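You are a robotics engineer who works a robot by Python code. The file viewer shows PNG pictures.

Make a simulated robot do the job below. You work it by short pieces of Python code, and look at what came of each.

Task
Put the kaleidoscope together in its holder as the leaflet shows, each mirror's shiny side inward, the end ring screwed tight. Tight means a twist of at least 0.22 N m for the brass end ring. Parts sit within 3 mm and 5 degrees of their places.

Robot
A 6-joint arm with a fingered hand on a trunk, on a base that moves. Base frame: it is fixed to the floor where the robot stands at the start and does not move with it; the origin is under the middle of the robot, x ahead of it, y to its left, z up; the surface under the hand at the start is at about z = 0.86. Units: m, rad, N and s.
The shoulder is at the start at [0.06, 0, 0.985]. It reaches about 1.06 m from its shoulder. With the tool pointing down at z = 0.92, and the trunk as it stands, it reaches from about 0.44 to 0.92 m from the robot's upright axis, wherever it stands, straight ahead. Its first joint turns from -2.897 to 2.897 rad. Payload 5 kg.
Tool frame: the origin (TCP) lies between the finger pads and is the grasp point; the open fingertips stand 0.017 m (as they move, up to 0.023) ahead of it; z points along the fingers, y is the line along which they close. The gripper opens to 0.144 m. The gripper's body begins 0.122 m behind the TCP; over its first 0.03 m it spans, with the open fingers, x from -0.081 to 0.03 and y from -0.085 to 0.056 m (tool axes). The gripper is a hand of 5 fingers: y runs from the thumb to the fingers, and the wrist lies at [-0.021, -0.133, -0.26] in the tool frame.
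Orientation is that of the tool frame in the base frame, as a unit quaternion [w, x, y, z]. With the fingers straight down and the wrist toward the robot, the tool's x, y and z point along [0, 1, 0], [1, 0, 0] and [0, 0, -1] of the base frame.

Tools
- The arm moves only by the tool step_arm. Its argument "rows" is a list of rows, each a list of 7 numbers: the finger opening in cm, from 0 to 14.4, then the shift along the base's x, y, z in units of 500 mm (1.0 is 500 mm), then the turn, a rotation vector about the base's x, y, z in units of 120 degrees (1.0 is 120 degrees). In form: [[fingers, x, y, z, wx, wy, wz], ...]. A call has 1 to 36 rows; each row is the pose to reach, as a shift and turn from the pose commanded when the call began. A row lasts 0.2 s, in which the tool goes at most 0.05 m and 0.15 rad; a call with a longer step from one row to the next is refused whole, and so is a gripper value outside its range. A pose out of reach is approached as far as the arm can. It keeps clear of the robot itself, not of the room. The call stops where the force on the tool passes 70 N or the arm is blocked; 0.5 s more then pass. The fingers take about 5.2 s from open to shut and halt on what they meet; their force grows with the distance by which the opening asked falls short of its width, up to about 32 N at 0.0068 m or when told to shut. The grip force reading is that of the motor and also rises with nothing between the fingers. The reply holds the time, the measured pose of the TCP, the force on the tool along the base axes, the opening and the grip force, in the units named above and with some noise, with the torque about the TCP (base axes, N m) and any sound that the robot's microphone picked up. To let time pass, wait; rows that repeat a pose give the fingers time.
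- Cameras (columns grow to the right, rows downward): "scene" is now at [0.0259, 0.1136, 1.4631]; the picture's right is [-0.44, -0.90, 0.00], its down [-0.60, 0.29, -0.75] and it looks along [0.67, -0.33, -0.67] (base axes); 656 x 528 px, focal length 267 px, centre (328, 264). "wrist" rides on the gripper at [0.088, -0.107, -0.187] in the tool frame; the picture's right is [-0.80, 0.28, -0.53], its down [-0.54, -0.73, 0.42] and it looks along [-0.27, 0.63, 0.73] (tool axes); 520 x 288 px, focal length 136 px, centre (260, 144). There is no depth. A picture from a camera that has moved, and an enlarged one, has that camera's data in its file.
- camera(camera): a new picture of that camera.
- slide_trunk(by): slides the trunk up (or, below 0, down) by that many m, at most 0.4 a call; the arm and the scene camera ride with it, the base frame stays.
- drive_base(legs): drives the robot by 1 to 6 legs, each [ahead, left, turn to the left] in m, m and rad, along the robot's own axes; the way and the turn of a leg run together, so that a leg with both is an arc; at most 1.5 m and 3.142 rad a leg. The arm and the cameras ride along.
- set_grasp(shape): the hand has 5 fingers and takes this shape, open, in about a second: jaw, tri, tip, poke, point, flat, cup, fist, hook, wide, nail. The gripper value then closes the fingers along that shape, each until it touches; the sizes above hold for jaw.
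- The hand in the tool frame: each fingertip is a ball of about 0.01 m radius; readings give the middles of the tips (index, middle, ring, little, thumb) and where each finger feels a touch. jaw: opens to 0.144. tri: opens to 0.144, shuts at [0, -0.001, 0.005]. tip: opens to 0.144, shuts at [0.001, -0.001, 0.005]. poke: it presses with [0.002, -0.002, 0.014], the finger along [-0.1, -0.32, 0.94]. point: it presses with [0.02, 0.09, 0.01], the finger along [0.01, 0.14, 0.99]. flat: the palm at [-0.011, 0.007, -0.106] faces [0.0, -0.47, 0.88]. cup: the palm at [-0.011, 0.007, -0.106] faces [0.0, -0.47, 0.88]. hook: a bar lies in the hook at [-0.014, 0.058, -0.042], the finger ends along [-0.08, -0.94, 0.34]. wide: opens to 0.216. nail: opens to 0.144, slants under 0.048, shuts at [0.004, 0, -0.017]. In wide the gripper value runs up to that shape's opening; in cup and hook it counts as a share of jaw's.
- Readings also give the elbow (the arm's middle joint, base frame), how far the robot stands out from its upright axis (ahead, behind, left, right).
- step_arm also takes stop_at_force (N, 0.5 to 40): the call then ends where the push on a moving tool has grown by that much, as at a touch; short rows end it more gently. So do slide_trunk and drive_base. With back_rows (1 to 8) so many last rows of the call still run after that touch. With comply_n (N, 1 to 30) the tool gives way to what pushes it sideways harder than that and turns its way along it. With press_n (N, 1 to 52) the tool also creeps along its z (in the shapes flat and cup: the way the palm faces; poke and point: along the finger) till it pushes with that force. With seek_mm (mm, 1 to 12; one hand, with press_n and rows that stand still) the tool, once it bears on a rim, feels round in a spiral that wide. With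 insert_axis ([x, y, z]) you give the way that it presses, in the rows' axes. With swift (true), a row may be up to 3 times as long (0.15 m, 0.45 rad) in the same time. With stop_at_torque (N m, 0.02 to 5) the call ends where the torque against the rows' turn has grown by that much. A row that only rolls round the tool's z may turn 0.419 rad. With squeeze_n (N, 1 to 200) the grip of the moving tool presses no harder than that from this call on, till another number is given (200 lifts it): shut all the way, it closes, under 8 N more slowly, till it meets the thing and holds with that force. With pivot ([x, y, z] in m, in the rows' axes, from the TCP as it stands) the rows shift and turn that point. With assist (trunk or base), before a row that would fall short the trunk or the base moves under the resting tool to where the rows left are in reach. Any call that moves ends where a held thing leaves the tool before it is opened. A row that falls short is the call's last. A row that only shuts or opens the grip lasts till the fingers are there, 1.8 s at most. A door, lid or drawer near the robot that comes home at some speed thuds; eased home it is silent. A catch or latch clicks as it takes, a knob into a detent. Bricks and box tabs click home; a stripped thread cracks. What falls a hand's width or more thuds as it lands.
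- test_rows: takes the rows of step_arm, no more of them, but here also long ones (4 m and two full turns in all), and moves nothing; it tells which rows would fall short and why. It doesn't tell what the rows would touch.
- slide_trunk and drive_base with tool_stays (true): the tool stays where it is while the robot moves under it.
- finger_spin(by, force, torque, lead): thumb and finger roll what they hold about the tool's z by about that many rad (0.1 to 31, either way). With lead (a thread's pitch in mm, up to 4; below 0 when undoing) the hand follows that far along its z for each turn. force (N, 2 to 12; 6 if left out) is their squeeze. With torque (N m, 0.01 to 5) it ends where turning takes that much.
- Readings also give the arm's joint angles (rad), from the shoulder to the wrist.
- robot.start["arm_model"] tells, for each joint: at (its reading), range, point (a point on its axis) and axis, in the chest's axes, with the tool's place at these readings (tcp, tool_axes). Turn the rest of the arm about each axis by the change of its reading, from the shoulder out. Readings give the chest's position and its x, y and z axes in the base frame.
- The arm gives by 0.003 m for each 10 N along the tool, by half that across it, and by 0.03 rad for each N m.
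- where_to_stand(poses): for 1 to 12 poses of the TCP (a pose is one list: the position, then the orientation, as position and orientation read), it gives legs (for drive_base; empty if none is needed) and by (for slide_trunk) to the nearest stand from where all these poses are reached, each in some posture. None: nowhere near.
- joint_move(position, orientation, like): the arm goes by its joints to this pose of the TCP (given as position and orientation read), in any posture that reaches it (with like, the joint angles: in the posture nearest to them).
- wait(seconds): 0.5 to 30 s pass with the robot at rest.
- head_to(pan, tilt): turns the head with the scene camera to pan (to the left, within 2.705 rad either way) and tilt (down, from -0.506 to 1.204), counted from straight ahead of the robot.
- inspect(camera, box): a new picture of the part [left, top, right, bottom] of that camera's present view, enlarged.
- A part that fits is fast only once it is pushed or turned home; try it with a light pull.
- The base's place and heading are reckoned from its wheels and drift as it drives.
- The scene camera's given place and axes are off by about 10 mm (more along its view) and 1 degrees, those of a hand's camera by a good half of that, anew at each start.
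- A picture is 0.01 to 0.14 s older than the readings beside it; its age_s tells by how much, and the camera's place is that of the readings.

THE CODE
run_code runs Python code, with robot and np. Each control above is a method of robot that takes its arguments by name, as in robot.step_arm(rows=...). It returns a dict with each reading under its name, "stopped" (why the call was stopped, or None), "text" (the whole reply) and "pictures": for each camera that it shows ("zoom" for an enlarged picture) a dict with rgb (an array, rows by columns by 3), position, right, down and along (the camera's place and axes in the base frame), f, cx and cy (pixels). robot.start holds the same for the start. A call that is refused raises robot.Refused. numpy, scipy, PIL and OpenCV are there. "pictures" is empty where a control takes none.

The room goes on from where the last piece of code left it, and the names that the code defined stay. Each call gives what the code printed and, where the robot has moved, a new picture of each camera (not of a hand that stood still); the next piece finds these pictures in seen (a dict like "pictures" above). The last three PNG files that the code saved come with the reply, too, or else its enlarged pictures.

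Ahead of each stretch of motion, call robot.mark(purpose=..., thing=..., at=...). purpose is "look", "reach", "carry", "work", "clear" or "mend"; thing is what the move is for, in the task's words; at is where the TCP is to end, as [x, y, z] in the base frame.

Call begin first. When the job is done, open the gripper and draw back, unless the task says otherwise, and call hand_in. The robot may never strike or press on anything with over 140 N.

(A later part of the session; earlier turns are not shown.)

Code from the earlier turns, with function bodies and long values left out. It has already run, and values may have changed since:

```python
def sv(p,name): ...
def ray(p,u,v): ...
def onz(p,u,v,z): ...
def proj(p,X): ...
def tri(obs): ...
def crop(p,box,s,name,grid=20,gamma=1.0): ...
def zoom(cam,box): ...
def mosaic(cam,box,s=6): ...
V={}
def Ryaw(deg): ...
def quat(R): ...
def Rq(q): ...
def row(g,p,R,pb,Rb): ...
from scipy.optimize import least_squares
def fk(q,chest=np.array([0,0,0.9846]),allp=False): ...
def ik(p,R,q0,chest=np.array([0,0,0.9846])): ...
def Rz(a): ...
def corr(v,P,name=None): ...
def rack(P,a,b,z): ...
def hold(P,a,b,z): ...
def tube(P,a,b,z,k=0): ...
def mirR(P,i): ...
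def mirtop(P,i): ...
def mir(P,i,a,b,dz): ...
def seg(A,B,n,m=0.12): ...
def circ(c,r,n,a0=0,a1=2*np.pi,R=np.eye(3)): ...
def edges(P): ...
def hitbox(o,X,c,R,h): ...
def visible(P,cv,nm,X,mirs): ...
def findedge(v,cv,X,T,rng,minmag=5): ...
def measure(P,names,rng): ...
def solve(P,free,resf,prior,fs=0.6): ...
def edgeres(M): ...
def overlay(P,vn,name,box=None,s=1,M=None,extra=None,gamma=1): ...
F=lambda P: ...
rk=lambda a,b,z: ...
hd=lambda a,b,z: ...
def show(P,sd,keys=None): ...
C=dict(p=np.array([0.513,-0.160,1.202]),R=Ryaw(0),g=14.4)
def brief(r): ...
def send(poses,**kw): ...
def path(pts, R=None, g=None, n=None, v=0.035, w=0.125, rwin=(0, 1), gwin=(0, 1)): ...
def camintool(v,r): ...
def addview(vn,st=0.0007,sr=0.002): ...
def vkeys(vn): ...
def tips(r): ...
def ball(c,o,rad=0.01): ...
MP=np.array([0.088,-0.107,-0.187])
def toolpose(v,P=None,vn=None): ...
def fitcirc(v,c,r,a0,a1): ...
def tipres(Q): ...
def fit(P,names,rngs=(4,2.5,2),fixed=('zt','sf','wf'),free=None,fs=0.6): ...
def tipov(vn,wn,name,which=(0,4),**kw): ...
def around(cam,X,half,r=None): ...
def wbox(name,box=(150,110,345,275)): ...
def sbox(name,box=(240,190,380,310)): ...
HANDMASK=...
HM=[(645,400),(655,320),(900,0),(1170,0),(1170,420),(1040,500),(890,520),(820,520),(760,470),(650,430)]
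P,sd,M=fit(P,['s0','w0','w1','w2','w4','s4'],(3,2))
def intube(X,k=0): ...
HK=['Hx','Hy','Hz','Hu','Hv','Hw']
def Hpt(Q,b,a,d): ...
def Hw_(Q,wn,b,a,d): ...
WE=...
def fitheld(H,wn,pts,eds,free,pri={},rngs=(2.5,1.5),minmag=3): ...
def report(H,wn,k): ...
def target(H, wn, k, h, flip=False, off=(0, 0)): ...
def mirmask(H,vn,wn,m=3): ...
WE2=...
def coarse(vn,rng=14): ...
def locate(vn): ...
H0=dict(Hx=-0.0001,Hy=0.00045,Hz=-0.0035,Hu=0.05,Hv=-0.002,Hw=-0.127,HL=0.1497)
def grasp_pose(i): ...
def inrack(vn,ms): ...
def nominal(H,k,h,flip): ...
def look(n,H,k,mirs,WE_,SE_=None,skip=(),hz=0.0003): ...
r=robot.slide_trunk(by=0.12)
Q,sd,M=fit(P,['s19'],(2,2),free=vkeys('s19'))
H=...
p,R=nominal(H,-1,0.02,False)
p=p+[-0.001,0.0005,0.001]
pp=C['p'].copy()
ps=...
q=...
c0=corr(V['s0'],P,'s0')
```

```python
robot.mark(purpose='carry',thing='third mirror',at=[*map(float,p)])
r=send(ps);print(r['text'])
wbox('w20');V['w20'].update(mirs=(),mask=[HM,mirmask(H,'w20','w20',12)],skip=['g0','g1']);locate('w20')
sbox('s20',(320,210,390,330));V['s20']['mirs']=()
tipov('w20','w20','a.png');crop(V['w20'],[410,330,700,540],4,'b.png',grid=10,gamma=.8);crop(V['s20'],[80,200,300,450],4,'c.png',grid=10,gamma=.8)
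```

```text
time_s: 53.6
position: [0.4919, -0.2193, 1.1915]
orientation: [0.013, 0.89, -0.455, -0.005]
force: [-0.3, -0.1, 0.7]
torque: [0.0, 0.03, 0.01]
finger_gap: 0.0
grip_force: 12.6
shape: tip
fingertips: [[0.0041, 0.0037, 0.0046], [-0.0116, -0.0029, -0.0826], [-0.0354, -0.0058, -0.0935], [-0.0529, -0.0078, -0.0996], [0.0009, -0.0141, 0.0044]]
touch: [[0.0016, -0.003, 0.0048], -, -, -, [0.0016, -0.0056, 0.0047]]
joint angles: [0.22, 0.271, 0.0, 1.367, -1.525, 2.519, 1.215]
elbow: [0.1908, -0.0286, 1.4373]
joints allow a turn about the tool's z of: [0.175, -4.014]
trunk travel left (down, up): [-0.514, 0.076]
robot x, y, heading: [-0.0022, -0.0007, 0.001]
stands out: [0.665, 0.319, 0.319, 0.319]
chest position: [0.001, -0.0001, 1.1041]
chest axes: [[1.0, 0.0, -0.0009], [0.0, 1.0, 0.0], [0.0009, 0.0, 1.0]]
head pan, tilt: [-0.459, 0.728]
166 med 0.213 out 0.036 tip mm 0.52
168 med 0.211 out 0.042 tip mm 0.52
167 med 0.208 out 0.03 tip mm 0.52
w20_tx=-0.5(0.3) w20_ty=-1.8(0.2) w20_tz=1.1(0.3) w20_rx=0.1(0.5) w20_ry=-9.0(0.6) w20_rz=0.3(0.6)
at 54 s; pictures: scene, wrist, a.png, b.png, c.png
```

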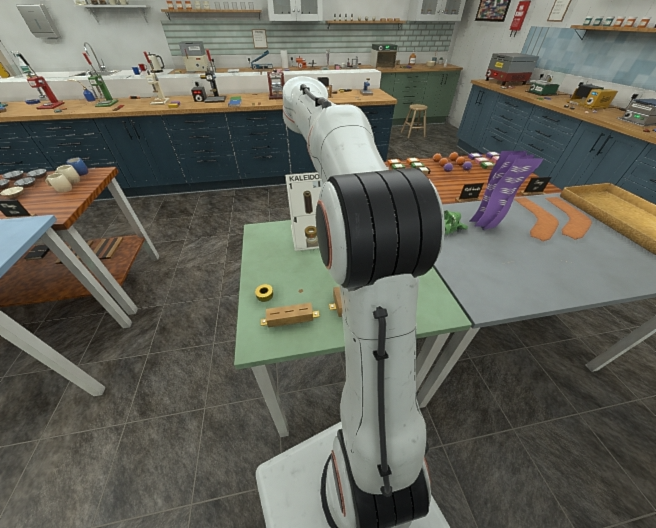

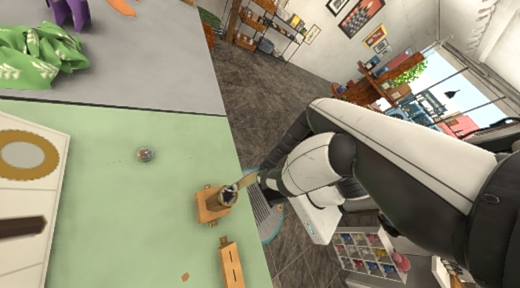

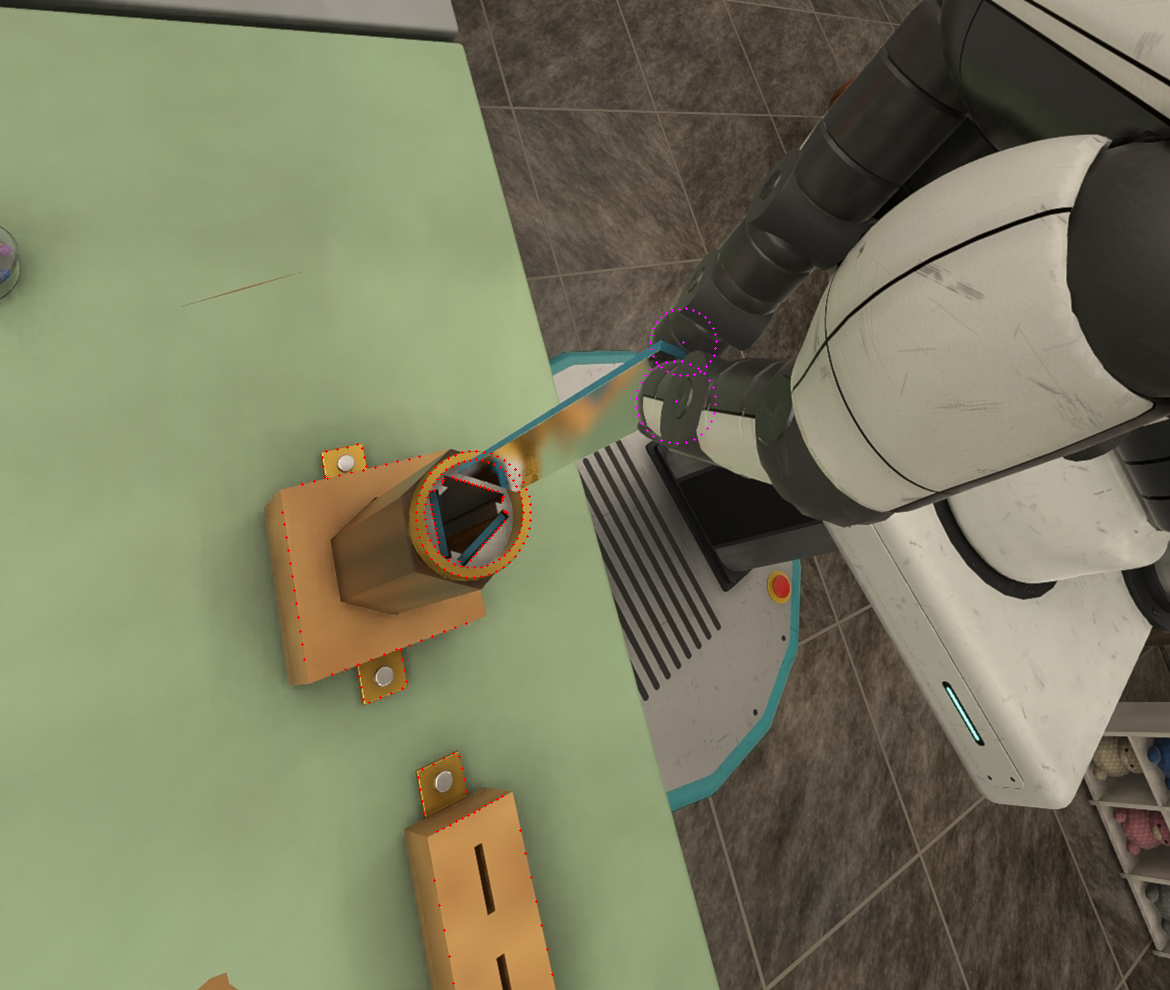

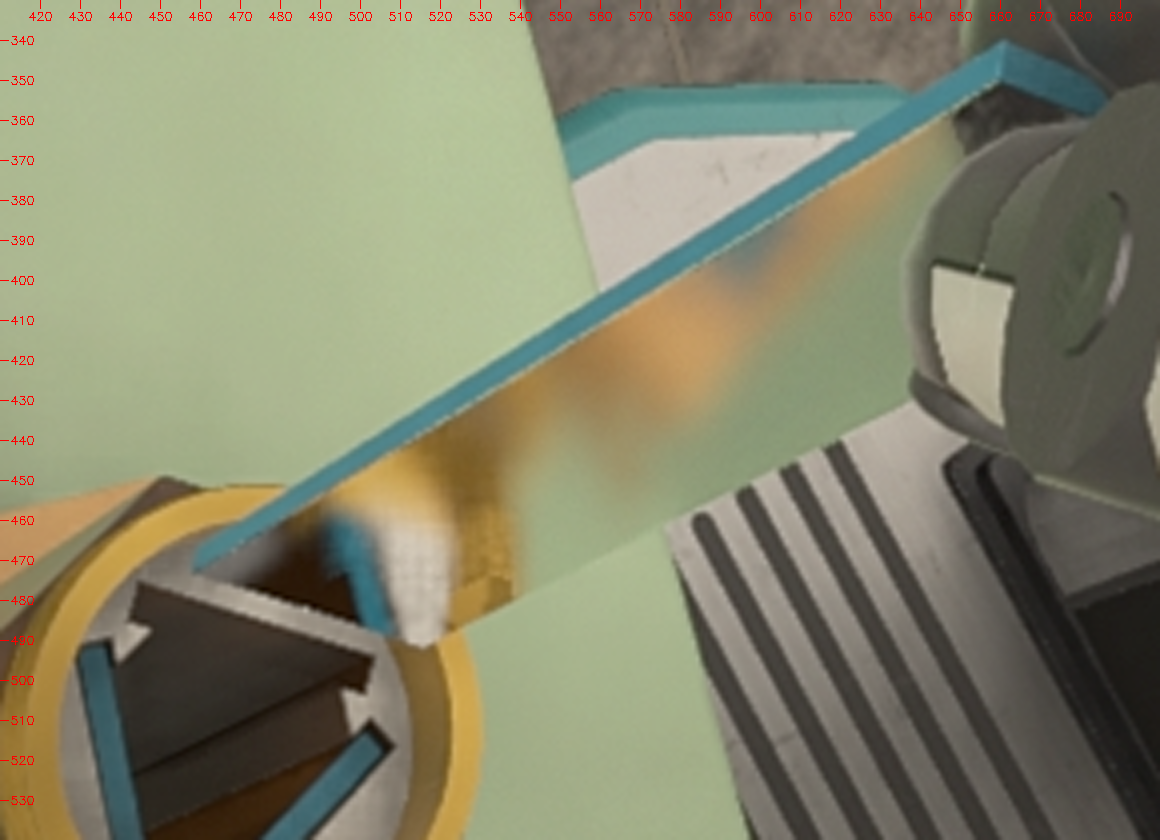

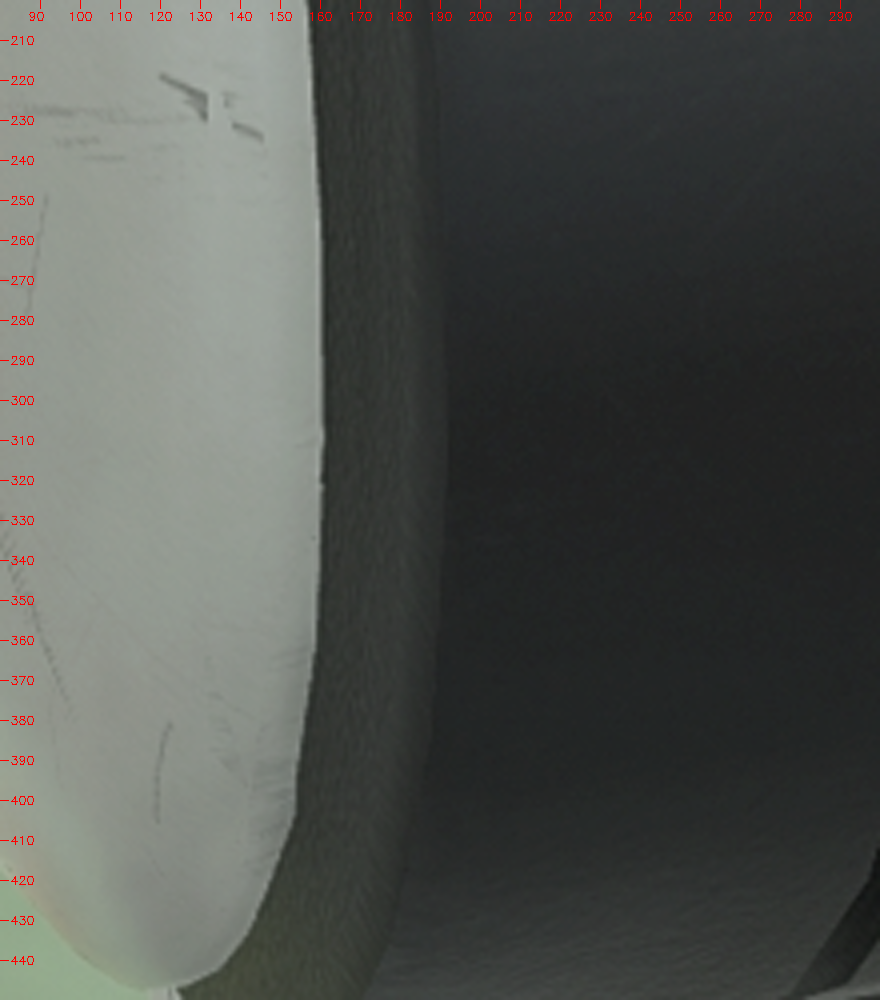

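```python
V['w20c']=mosaic('wrist',[115,130,175,178])
for k in ['w19','w20']:addview(k,0.0012,0.002)
ALL=['s0','w0','w1','w2','w4','s4','w7','w12','w13','w19','s19','w20']
Q,sd,M=fit(P,ALL,(2,));P.update(Q);show(P,sd,[k for k in P if '_' not in k]+vkeys('w20'))
H=fitheld(H,'w19',[],[('w19',WE),('s19',[((1,1,0.25),(1,1,1),30),((-1,-1,0.05),(-1,-1,1),30),((1,-1,1),(-1,-1,1),16)])],HK,{'Hz':(-0.0032,0.001)},rngs=(4,2.5,1.5))
H=fitheld(H,'w20',[('w20',(1,1,0),(661,340)),('w20',(1,-1,0),(660.3,349.8)),('w20',(1,1,1),(459.8,466.8)),('w20',(1,-1,1),(458,473.3)),('w20',(-1,-1,1),(515.5,492))],[('w20',WE)],HK,{'Hz':(H['Hz'],0.0002)})
report(H,'w20',-1)
```

```text
2820 med 0.132 out 0.004 tip mm 0.52
rx=535.3(0.7) ry=-12.2(0.6) ra=-256.2(3.3) rw=22.4(0.1) rl=72.2(0.2) rz=898.2(1.1) hx=503.9(0.5) hy=-210.1(0.6) ha=-258.0(3.3) hw=44.7(0.1) hl=44.8(0.1) hz=908.3(1.1) bw=11.5(0.0) bl=21.5(0.1) bz=863.3(1.2) tx=503.5(0.5) ty=-209.8(0.6) ta=-258.7(4.3) tz=1035.3(0.8) Ro=24.2(0.1) Ri=20.7(0.1) gz=10.9(0.1) gd=13.3(0.0) gl=13.6(0.1) pitch=44.8(0.4) mz=1017.6(0.9) mt=2.8(0.0) mw=25.8(0.1) zt=850.5(0.0) stx=15.1(1.9) sty=-0.9(1.0) stz=3.8(1.8) srx=-24.6(1.0) sry=-10.3(2.5) srz=-13.3(2.2) sf=0.0(0.0) wtx=-8.3(0.5) wty=5.6(0.7) wtz=-2.2(0.9) wrx=-2.9(1.9) wry=-7.0(1.6) wrz=9.4(2.4) wf=0.0(0.0) m1a=-2.6(3.4) m1n=2.1(0.1) m1s=0.1(0.4) m1u=-1.1(1.0) m1v=10.5(1.5) m2a=-0.4(3.8) m2n=2.1(0.1) m2s=0.2(0.1) m2u=-1.0(1.0) m2v=9.6(1.5) m3a=0.3(3.9) m3n=2.1(0.1) m3s=0.1(0.4) m3u=-2.7(1.3) m3v=9.6(1.5) rf=9.5(0.3) rth=11.0(0.5) w20_tx=-0.2(0.8) w20_ty=-1.0(0.7) w20_tz=0.3(0.5) w20_rx=0.1(1.0) w20_ry=-5.0(1.1) w20_rz=0.1(0.9)
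185 0.17598130392256459
185 0.1859197862557126
185 0.18850082117815214
Hx=1.0(0.1) Hy=-5.6(0.1) Hz=-4.0(0.1) Hu=26.0(0.5) Hv=0.3(0.7) Hw=-161.3(2.5)
pts [ 0.3  0.2 -0.3 -0.2 -0.1 -0.3 -0.3  0.2  0.4  0.1]
109 0.1608275791230516
109 0.16463190898601515
Hx=1.9(0.1) Hy=-4.2(0.1) Hz=-3.9(0.2) Hu=42.9(0.7) Hv=6.3(0.9) Hw=-169.9(3.2)
top [ 13.4645  -0.1257 170.0947] bottom [11.1191  1.423  20.6211] ends [11.0352 14.3121 20.756 ] [ 11.2031 -11.466   20.4862] bottom in tool [  2.3234 -10.6783 145.4142]
at 54 s; pictures: 334_zoom.png
```

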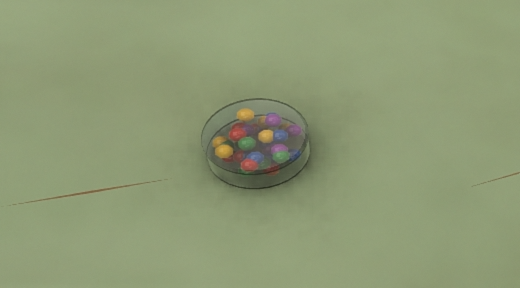

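```python
p,R=target(H,'w20',-1,0.0022,False)
robot.mark(purpose='carry',thing='third mirror',at=[*map(float,p)])
r=send(path([p],R,n=5,rwin=(0,0.7)));brief(r)
def look(n,H,k,mirs,WE_,skip=(),hz=0.0002):
    wn=f'w{n}';wbox(wn);V[wn].update(mirs=mirs,mask=[HM,mirmask(H,wn,wn,5)],skip=list(skip));locate(wn)
    H=fitheld(H,wn,[],[(wn,WE_)],HK,{'Hz':(H['Hz'],hz)},rngs=(3.5,2,1.5));report(H,wn,k)
    Q=dict(P);Q.update(H);ex=[Hw_(Q,wn,b,a,d) for b in(-1,1) for a in(-1,1) for d in(0,1)]
    u=proj(corr(V[wn],P,wn),tube(P,0,0,P['tz']));overlay(P,wn,'a.png',box=(*(u-80),*(u+80)),s=6,extra=ex,gamma=.8)
    return H
H=look(21,H,-1,(),WE,skip=['g0','g1'])
```

```text
{'stopped': None, 'time_s': 55.0, 'position': [0.4946, -0.2177, 1.1747], 'orientation': [0.018, 0.89, -0.455, -0.011], 'force': [-0.2, -0.2, -0.9], 'torque': [0.02, -0.05, -0.03], 'finger_gap': 0.0, 'grip_force': 11.6}
166 med 0.198 out 0.03 tip mm 0.52
165 med 0.195 out 0.018 tip mm 0.52
165 med 0.196 out 0.012 tip mm 0.52
w21_tx=-1.2(0.3) w21_ty=-1.1(0.2) w21_tz=0.6(0.2) w21_rx=-2.0(0.4) w21_ry=-4.9(0.6) w21_rz=-0.2(0.6)
109 0.21917398822175754
106 0.21292170928926935
106 0.20851196920633003
Hx=2.0(0.1) Hy=-4.2(0.1) Hz=-3.9(0.2) Hu=44.1(0.7) Hv=6.3(1.0) Hw=-172.7(3.2)
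top [ 10.496    0.5949 152.6749] bottom [9.8332 1.0177 3.177 ] ends [ 9.7166 13.9071  3.2139] [  9.9499 -11.8718   3.14  ] bottom in tool [  2.3292 -10.8176 145.4395]
at 55 s; pictures: scene, wrist, a.png
```

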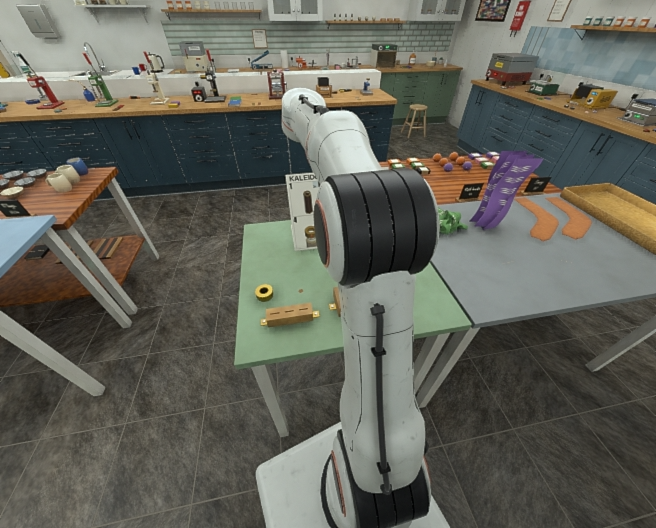

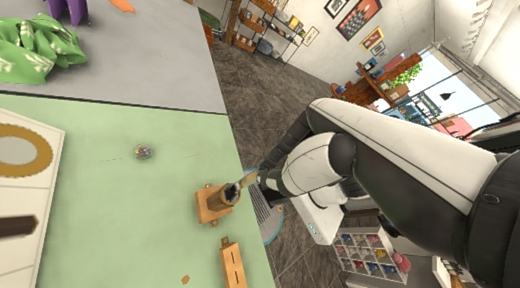

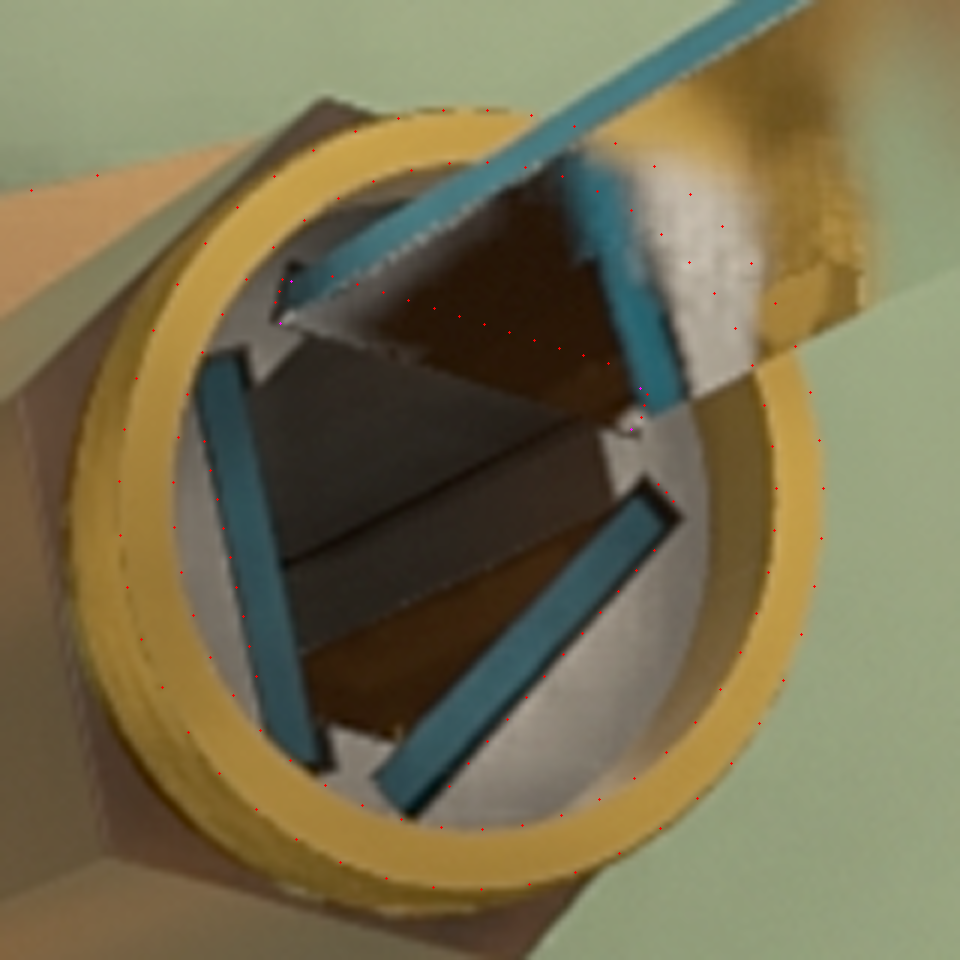

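```python
Rk=Rz(P['ta']-2*np.pi/3)
p=C['p']+Rk@np.array([0.0014,-0.0009,-0.0017])
r=send([(0,p,C['R'])]);brief(r)
H=look(22,H,-1,(),WE,skip=['g0','g1'])
```

```text
{'stopped': None, 'time_s': 55.5, 'position': [0.4911, -0.2174, 1.1716], 'orientation': [0.018, 0.89, -0.455, -0.011], 'force': [-0.3, -0.2, -0.1], 'torque': [0.01, 0.0, 0.02], 'finger_gap': 0.0, 'grip_force': 11.8}
166 med 0.21 out 0.036 tip mm 0.52
165 med 0.205 out 0.03 tip mm 0.52
164 med 0.202 out 0.024 tip mm 0.52
w22_tx=-1.3(0.3) w22_ty=-2.0(0.2) w22_tz=0.6(0.3) w22_rx=-0.3(0.5) w22_ry=-4.7(0.6) w22_rz=-0.2(0.6)
109 0.17180006535678255
109 0.17561064642239876
108 0.18077478280811146
Hx=1.9(0.1) Hy=-4.2(0.1) Hz=-3.9(0.2) Hu=44.3(0.7) Hv=6.2(0.9) Hw=-171.8(3.1)
top [ 11.8843  -1.2752 150.6763] bottom [11.2144 -0.8384  1.1784] ends [11.1182 12.0512  1.2165] [ 11.3107 -13.728    1.1403] bottom in tool [  2.3096 -10.8483 145.464 ]
at 56 s; pictures: scene, wrist, a.png
```

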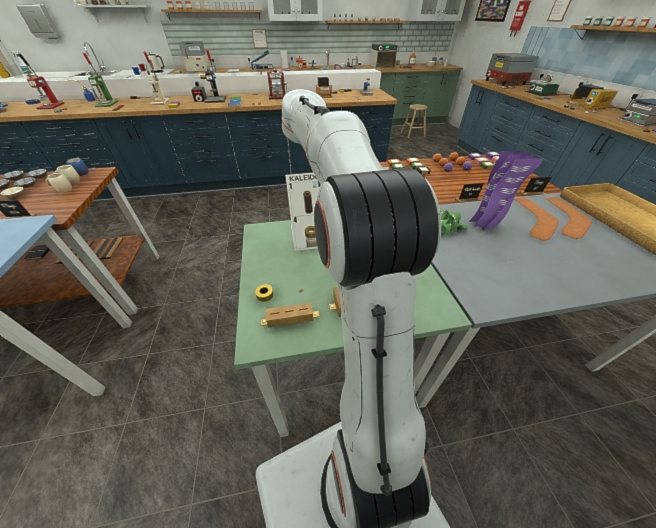

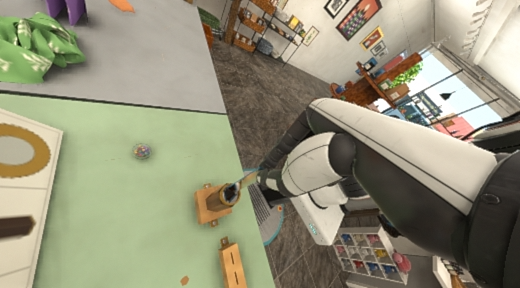

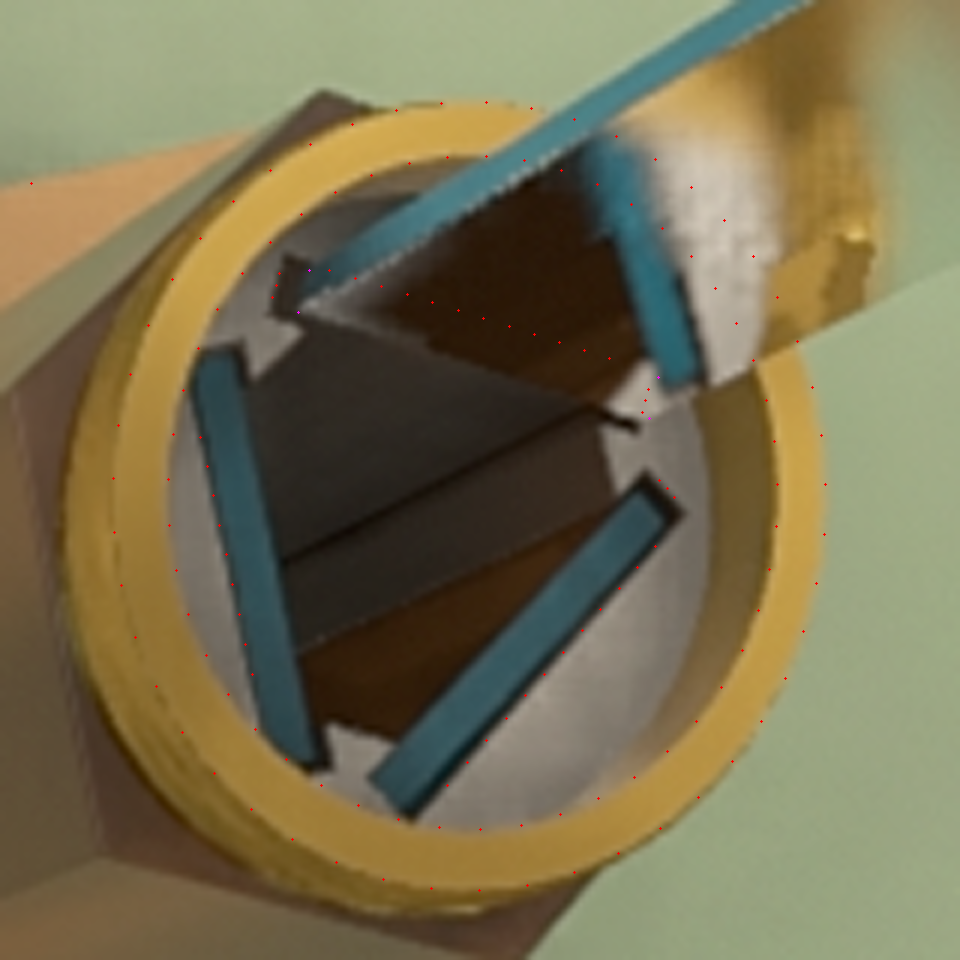

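```python
p=C['p']+Rk@np.array([0.0001,0.0006,0])
robot.mark(purpose='carry',thing='third mirror',at=[*map(float,p-[0,0,0.119])])
r=send([(0,p-[0,0,d],C['R']) for d in (0.0002,0.001,0.002,0.0035,0.0055,0.008)],stop_at_force=2.5);print(r['text'])
Hn=look(23,H,-1,(),WE2,skip=['g0','g1'])
```

```text
time_s: 57.1
position: [0.4914, -0.2183, 1.1629]
orientation: [0.018, 0.89, -0.455, -0.011]
force: [0.9, 0.0, -0.2]
torque: [-0.01, -0.01, -0.01]
finger_gap: 0.0
grip_force: 12.0
shape: tip
fingertips: [[0.0041, 0.0037, 0.0046], [-0.0116, -0.0029, -0.0826], [-0.0354, -0.0058, -0.0935], [-0.0529, -0.0078, -0.0996], [0.0009, -0.0141, 0.0044]]
touch: [[0.0023, -0.0031, 0.0049], -, -, -, [0.0021, -0.006, 0.0056]]
joint angles: [0.216, 0.279, 0.0, 1.424, -1.452, 2.429, 1.318]
elbow: [0.1898, -0.0311, 1.4323]
joints allow a turn about the tool's z of: [0.349, -4.014]
trunk travel left (down, up): [-0.514, 0.076]
robot x, y, heading: [-0.0022, -0.0007, 0.001]
stands out: [0.668, 0.319, 0.319, 0.319]
chest position: [0.0009, 0.0006, 1.1055]
chest axes: [[1.0, 0.0, -0.0009], [0.0, 1.0, 0.0], [0.0009, 0.0, 1.0]]
head pan, tilt: [-0.459, 0.728]
164 med 0.218 out 0.043 tip mm 0.52
164 med 0.211 out 0.03 tip mm 0.52
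164 med 0.21 out 0.03 tip mm 0.52
w23_tx=-1.6(0.3) w23_ty=-1.2(0.2) w23_tz=0.3(0.2) w23_rx=1.0(0.4) w23_ry=-6.0(0.6) w23_rz=-2.4(0.6)
91 0.20378371403491308
90 0.21305646807886724
89 0.21138850151471764
Hx=2.0(0.1) Hy=-4.1(0.1) Hz=-3.9(0.2) Hu=49.4(11.2) Hv=5.0(9.3) Hw=-175.4(10.2)
top [ 13.0098  -0.7215 142.6061] bottom [11.5185 -0.4107 -6.8861] ends [11.3794 12.4786 -6.8579] [ 11.6576 -13.2999  -6.9143] bottom in tool [  2.1166 -11.5403 145.4295]
at 57 s; pictures: scene, wrist, a.png
```

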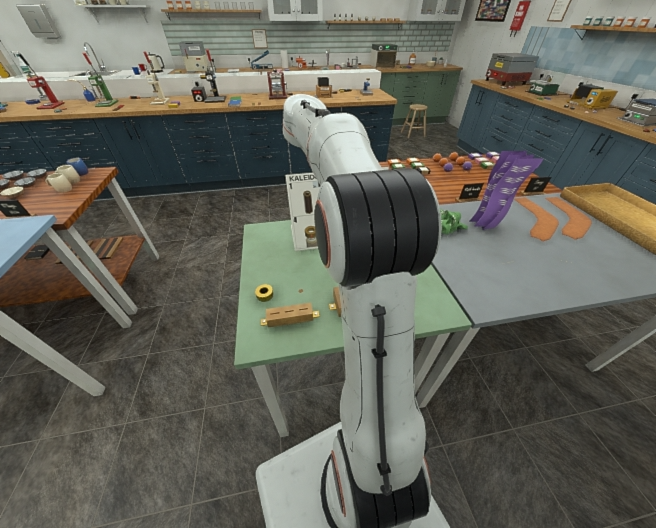

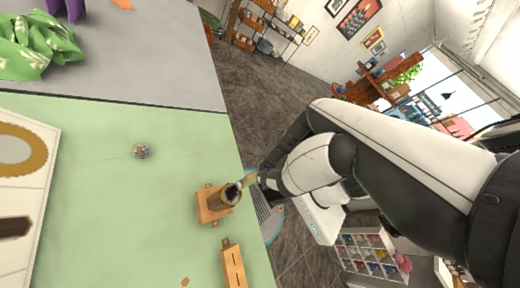

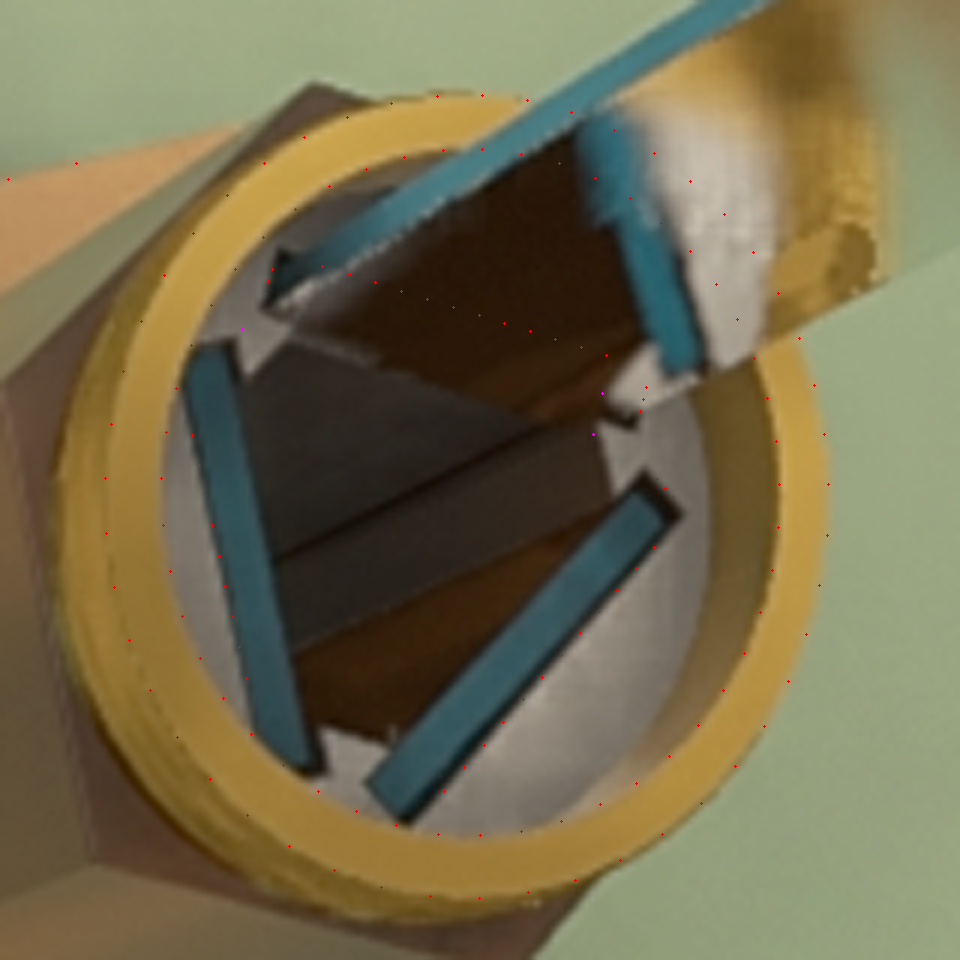

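```python
p=C['p']+Rk@np.array([-0.0011,0.0005,-0.1105])
robot.mark(purpose='carry',thing='third mirror',at=[*map(float,p)])
r=send(path([p],n=12),stop_at_force=4);brief(r)
if not r['stopped']:
    robot.mark(purpose='clear',thing='third mirror',at=[*map(float,C['p'])])
    r=send([(1.6,C['p'],C['R'])]);print(r['text'])
wbox('w24',(90,90,345,275));V['w24'].update(mirs=(),mask=[(np.array(HANDMASK)+[360,120]).tolist()],skip=['g']);locate('w24')
sv(V['w24'],'a.png');crop(V['s0'],[1010,595,1120,705],7,'b.png',grid=10);crop(V['w13'],[525,235,625,330],7,'c.png',grid=10)
```

```text
{'stopped': None, 'time_s': 62.1, 'position': [0.4938, -0.2167, 1.0536], 'orientation': [0.018, 0.89, -0.455, -0.011], 'force': [-0.3, 0.1, -0.5], 'torque': [-0.01, 0.01, 0.01], 'finger_gap': 0.0, 'grip_force': 11.9}
time_s: 63.6
position: [0.4939, -0.2167, 1.0537]
orientation: [0.018, 0.89, -0.455, -0.011]
force: [-0.2, -0.2, -0.4]
mean force: [-0.14, -0.11, -0.07]
torque: [-0.01, 0.02, 0.02]
finger_gap: 0.0163
grip_force: 0.0
shape: tip
fingertips: [[0.0008, 0.0178, 0.0059], [-0.0133, -0.0043, -0.0695], [-0.0343, -0.0089, -0.0829], [-0.0517, -0.0108, -0.092], [-0.0002, -0.0199, 0.0034]]
joint angles: [0.215, 0.337, 0.0, 1.62, -1.189, 2.059, 1.681]
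elbow: [0.2077, -0.0329, 1.4245]
joints allow a turn about the tool's z of: [1.745, -1.92]
trunk travel left (down, up): [-0.514, 0.076]
robot x, y, heading: [-0.0022, -0.0007, 0.001]
stands out: [0.669, 0.319, 0.319, 0.319]
chest position: [0.001, 0.0006, 1.1055]
chest axes: [[1.0, 0.0, -0.001], [0.0, 1.0, 0.0], [0.001, 0.0, 1.0]]
head pan, tilt: [-0.459, 0.728]
145 med 0.31 out 0.034 tip mm 0.52
145 med 0.294 out 0.021 tip mm 0.52
145 med 0.305 out 0.014 tip mm 0.52
w24_tx=-2.3(0.2) w24_ty=-1.5(0.2) w24_tz=1.5(0.2) w24_rx=-1.0(0.5) w24_ry=-5.9(0.6) w24_rz=-0.6(0.7)
at 64 s; pictures: scene, wrist, a.png, b.png, c.png
```

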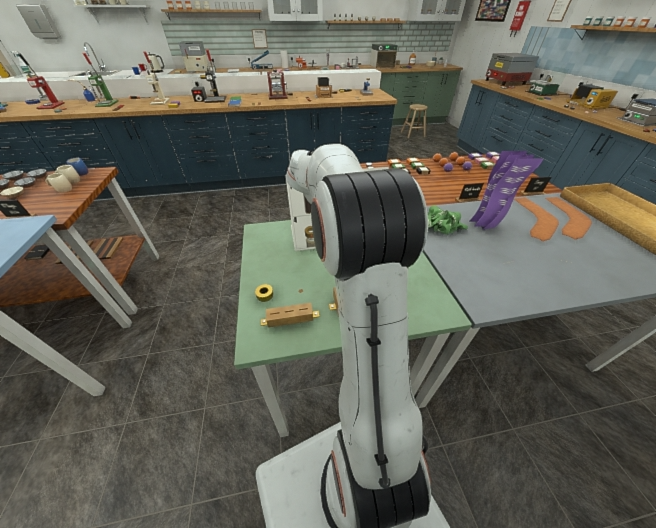

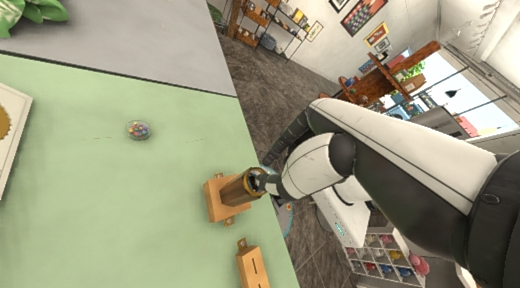

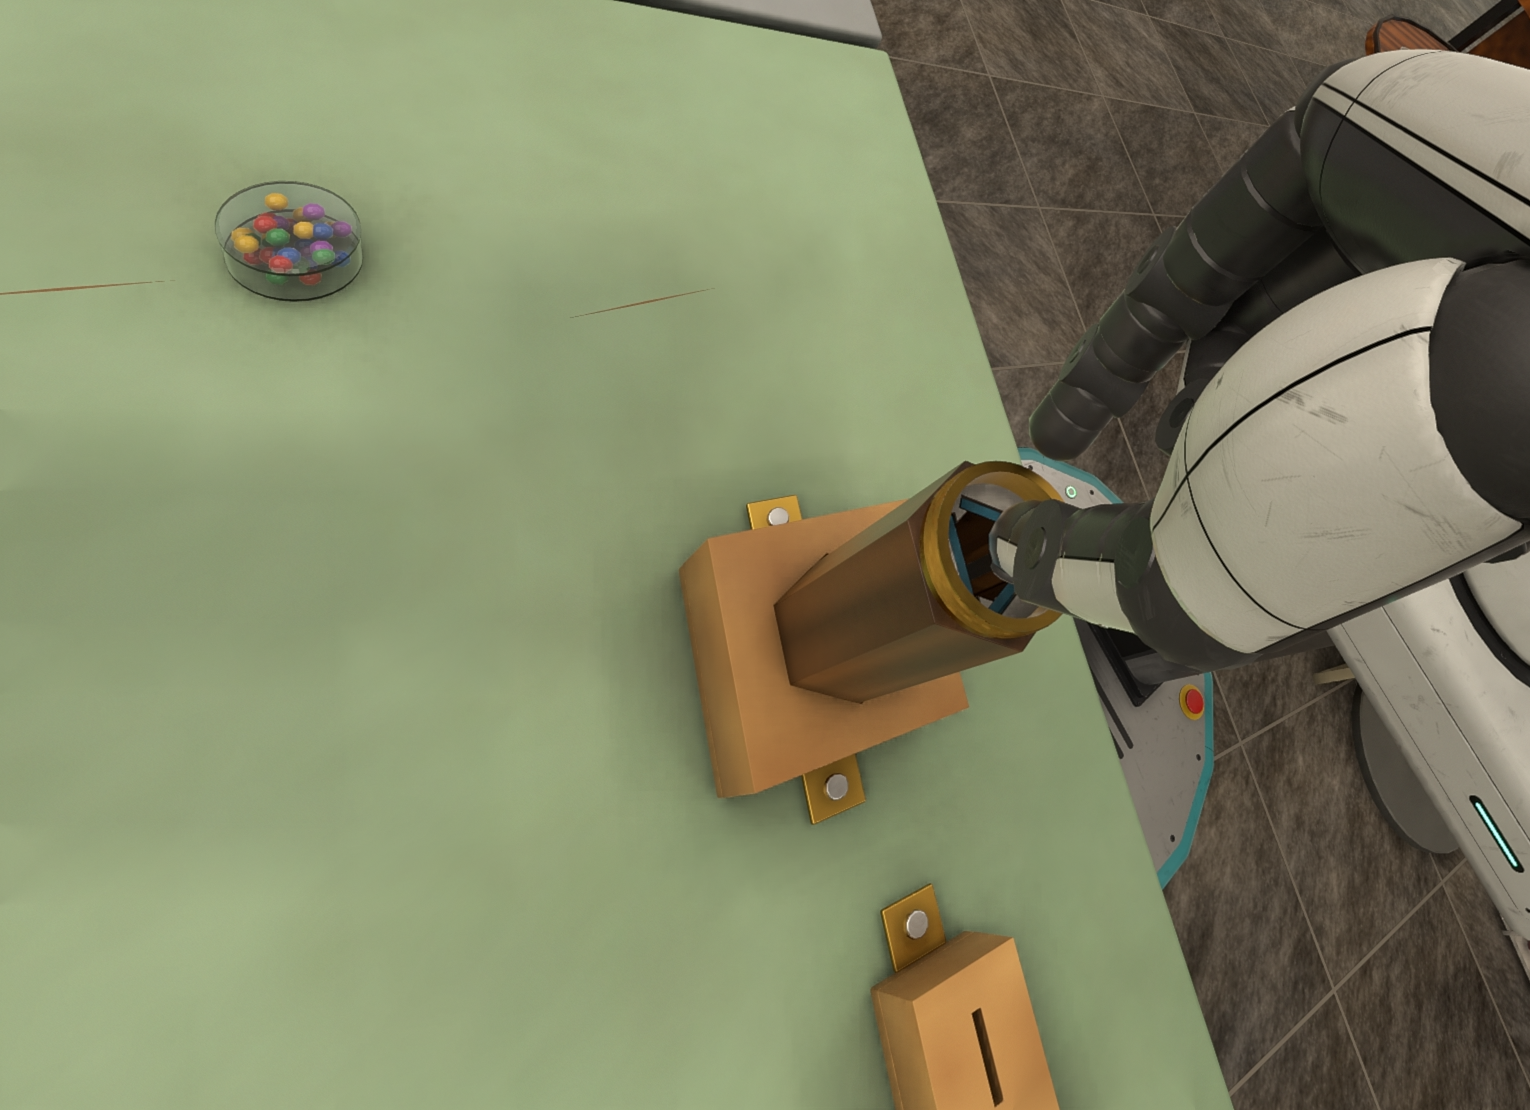

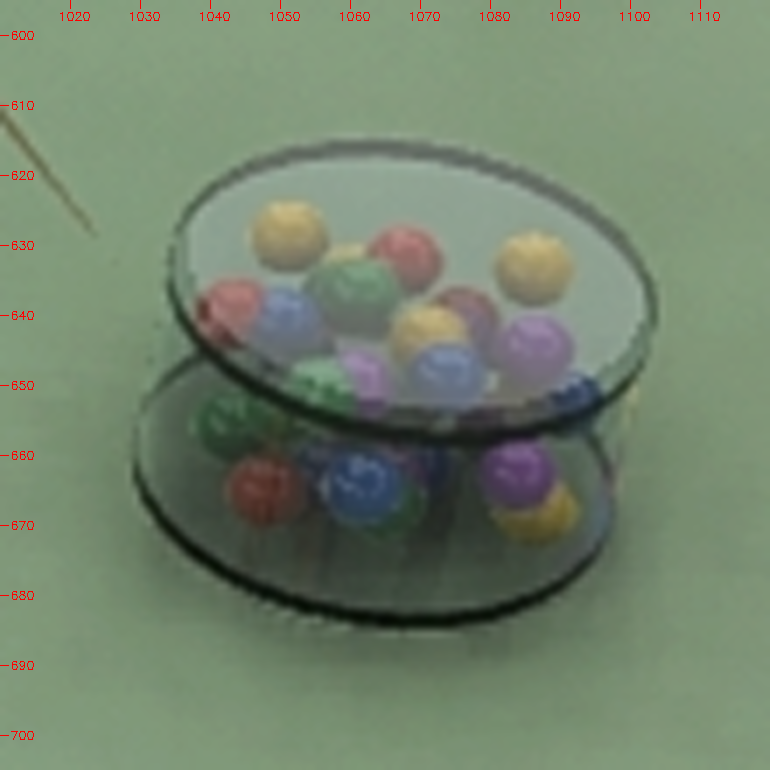

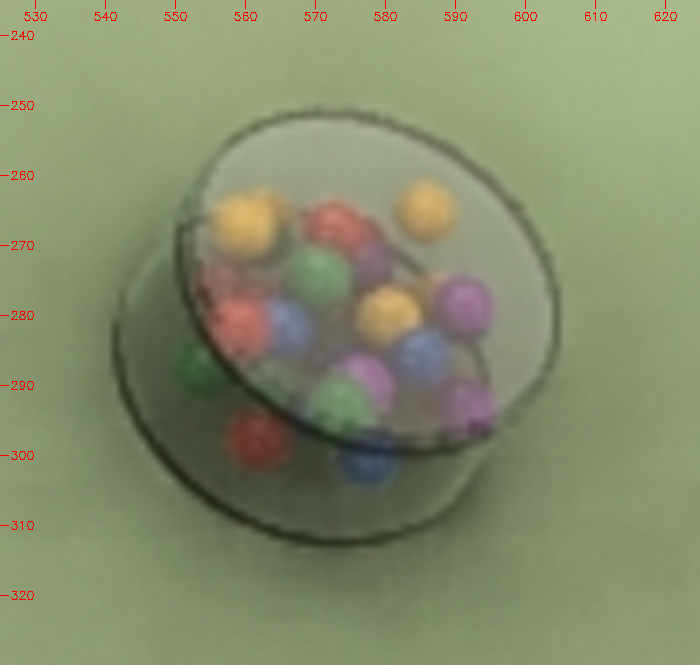

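```python
cellpts={'s0':([(1033.6,633),(1063,615),(1103.8,640),(1090,621.5),(1042,620)],[(1028.7,660),(1068,684.7),(1097.8,666),(1040,677.5),(1090,679)]),
'w13':([(572,250.5),(605,280),(596,260),(556,256)],[(541,284),(574,313),(551,303)]),
'w24':([(215,221),(283,181),(340,196)],[(296,300),(363,262),(240,282)])}
def cres(x):
    o=[]
    for vn,(tp,bt) in cellpts.items():
        cv=corr(V[vn],P,vn)
        for pts,z in((tp,x[3]),(bt,x[4])):
            o+=[np.linalg.norm(onz(cv,*u,z)[:2]-x[:2])-x[2] for u in pts]
    return np.array(o)*1000
s=least_squares(cres,[.62,-.41,.019,.88,.86]);print(s.x,s.fun.round(1));CELL=s.x
# ring
vs=['w0','w1','w2','w12','w17','w18']
cen={'w0':(313,232),'w1':(258,144),'w2':(374,94),'w12':(419,166),'w17':(510,207),'s0':(259,819)}
X,e=tri([(corr(V[k],P,k),*u) for k,u in cen.items() if k!='s0']);print(X,e)
x=np.r_[X,0.028,0.0145]
for rng in(8,4,2):
    L=[]
    for vn in vs+['s19']:
        cv=corr(V[vn],P,vn)
        for j in(3,4):
            if vn=='s19' and j==4: continue
            Xs,T=circ(x[:3],x[j],40);q,n,ok=findedge(V[vn],cv,Xs,T,rng,15);L.append((cv,j,q,n,ok))
    s=least_squares(lambda x:np.concatenate([((proj(cv,circ(x[:3],x[j],40)[0])-q)*n).sum(1)[ok] for cv,j,q,n,ok in L]),x,loss='cauchy',x_scale=1e-3);x=s.x;print(x,np.median(abs(s.fun)))
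RING=x
overlay(P,'w17','a.png',box=(410,130,590,300),s=5,extra=np.vstack([circ(x[:3],x[3],60)[0],circ(np.r_[x[:2],0.8613],x[3],60)[0],circ(x[:3],x[4],40)[0],circ(x[:3]-[0,0,0.009],x[4],40)[0]]),gamma=.6)
overlay(P,'w24','b.png',box=(190,160,390,320),s=4,extra=np.vstack([circ(np.r_[CELL[:2],z],CELL[2],60)[0] for z in CELL[3:]]))
sv(zoom('scene',[215,250,324,338]),'c.png')
```

```text
[ 0.6127 -0.4415  0.0205  0.8836  0.8625] [ 0.7 -0.3 -0.4 -0.3  0.   0.3  0.1 -0.1  1.  -0.4  0.2 -0.1  0.8  0.2  0.2 -0.2 -0.7 -0.   0.1  0.2 -0.7  0.  -0.7]
[0.6638 0.0367 0.8861] [0.0002, 0.0001, 0.0002, 0.0001, 0.0002]
[0.6645 0.0358 0.8865 0.029  0.0156] 0.16086153850288776
[0.6645 0.0358 0.8865 0.029  0.0157] 0.15921876250611153
[0.6645 0.0358 0.8865 0.029  0.0157] 0.1603806482241892
at 64 s; pictures: a.png, b.png, c.png
```

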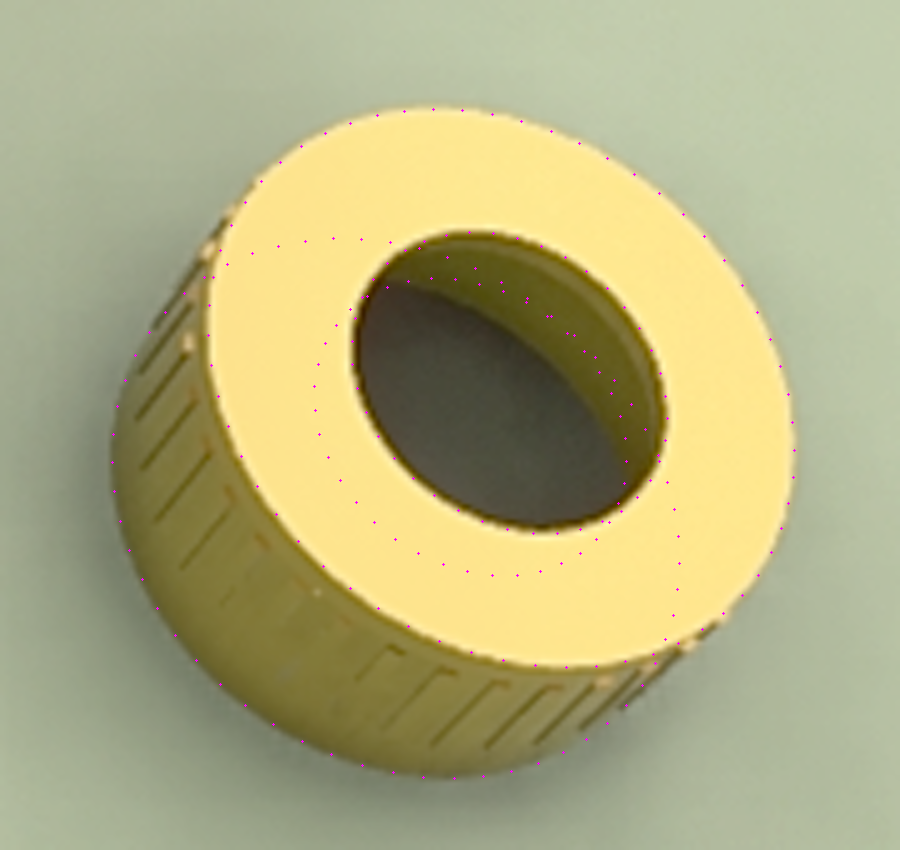

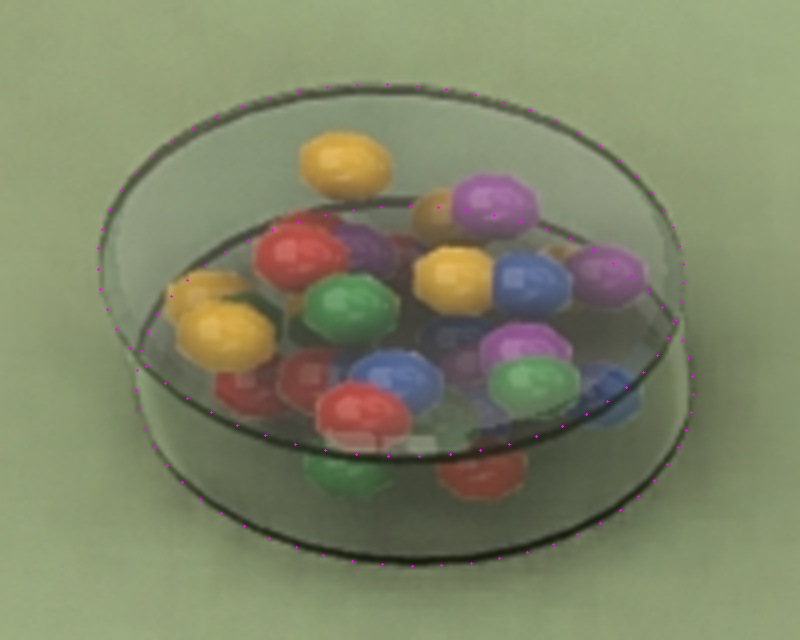

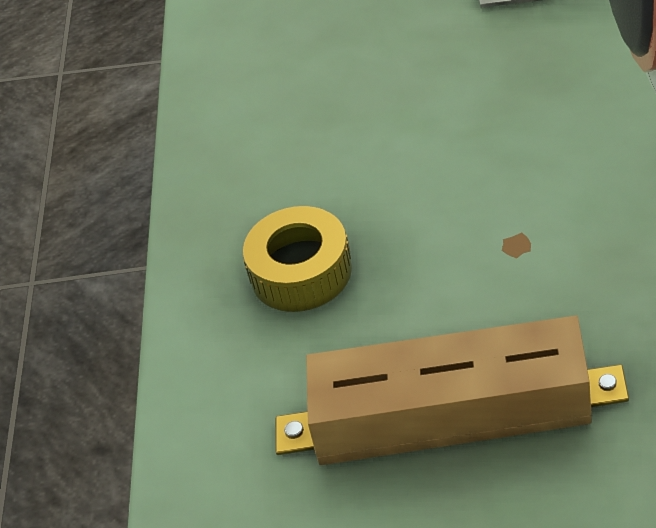

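```python
def chk(ps,q,step=2):
    print(robot.test_rows(rows=[row(g,a,b,C['p'],C['R']) for g,a,b in ps])['text'].split('\n')[0],len(ps))
    q=np.array(q)
    for j,(g,a,b) in enumerate(ps):
        q,e=ik(a,b,q,np.array([0,0,1.105]))
        if j%step==0 or j==len(ps)-1: print(round(g,1),a.round(3),q.round(2),round(e,4),'cam',(a+b.apply(MP)).round(2),'wrist',(a+b.apply([-.021,-.133,-.26])).round(2))
Rc=Ryaw(-60);pc=np.array([CELL[0],CELL[1],0.8835])-Rc.apply([0.0005,-0.0005,0])
pp=C['p'].copy()
ps=path([[pp[0],pp[1],1.095],[0.56,-0.34,1.085],[pc[0],pc[1],0.98],pc+[0,0,0.03],pc],Rc,g=5.6,v=0.03,rwin=(0.06,0.75),gwin=(0.2,0.5))
chk(ps,r['joint angles'])
```

```text
every row is in reach 18
1.6 [ 0.493 -0.22   1.063] [ 0.22  0.34  0.    1.59 -1.21  2.1   1.64] 0.0 cam [ 0.64 -0.23  1.24] wrist [ 0.6  -0.12  1.32]
1.6 [ 0.508 -0.246  1.088] [ 0.24  0.33  0.    1.55 -1.25  2.05  1.5 ] 0.0 cam [ 0.65 -0.23  1.27] wrist [ 0.6  -0.13  1.34]
2.6 [ 0.53  -0.287  1.089] [ 0.29  0.32  0.    1.55 -1.22  1.82  1.38] 0.0 cam [ 0.67 -0.24  1.27] wrist [ 0.59 -0.16  1.35]
4.1 [ 0.552 -0.327  1.078] [ 0.35  0.32  0.    1.57 -1.15  1.55  1.28] 0.0 cam [ 0.67 -0.25  1.26] wrist [ 0.58 -0.19  1.34]
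5.6 [ 0.572 -0.363  1.057] [ 0.42  0.33  0.    1.61 -1.07  1.25  1.17] 0.0 cam [ 0.67 -0.26  1.24] wrist [ 0.56 -0.23  1.32]
5.6 [ 0.589 -0.396  1.028] [ 0.5   0.36  0.    1.63 -0.95  0.96  1.02] 0.0 cam [ 0.66 -0.27  1.21] wrist [ 0.54 -0.27  1.29]
5.6 [ 0.603 -0.424  0.994] [ 0.59  0.42  0.    1.64 -0.77  0.69  0.78] 0.0 cam [ 0.64 -0.29  1.18] wrist [ 0.53 -0.31  1.25]
5.6 [ 0.612 -0.442  0.943] [ 0.62  0.52  0.    1.62 -0.72  0.54  0.74] 0.0 cam [ 0.64 -0.31  1.13] wrist [ 0.53 -0.34  1.2 ]
5.6 [ 0.612 -0.442  0.893] [ 0.62  0.59  0.    1.64 -0.82  0.45  0.9 ] 0.0 cam [ 0.64 -0.31  1.08] wrist [ 0.53 -0.34  1.15]
5.6 [ 0.612 -0.442  0.884] [ 0.62  0.61  0.    1.65 -0.85  0.43  0.94] 0.0 cam [ 0.64 -0.31  1.07] wrist [ 0.53 -0.34  1.14]
at 64 s; pictures: scene, wrist
```

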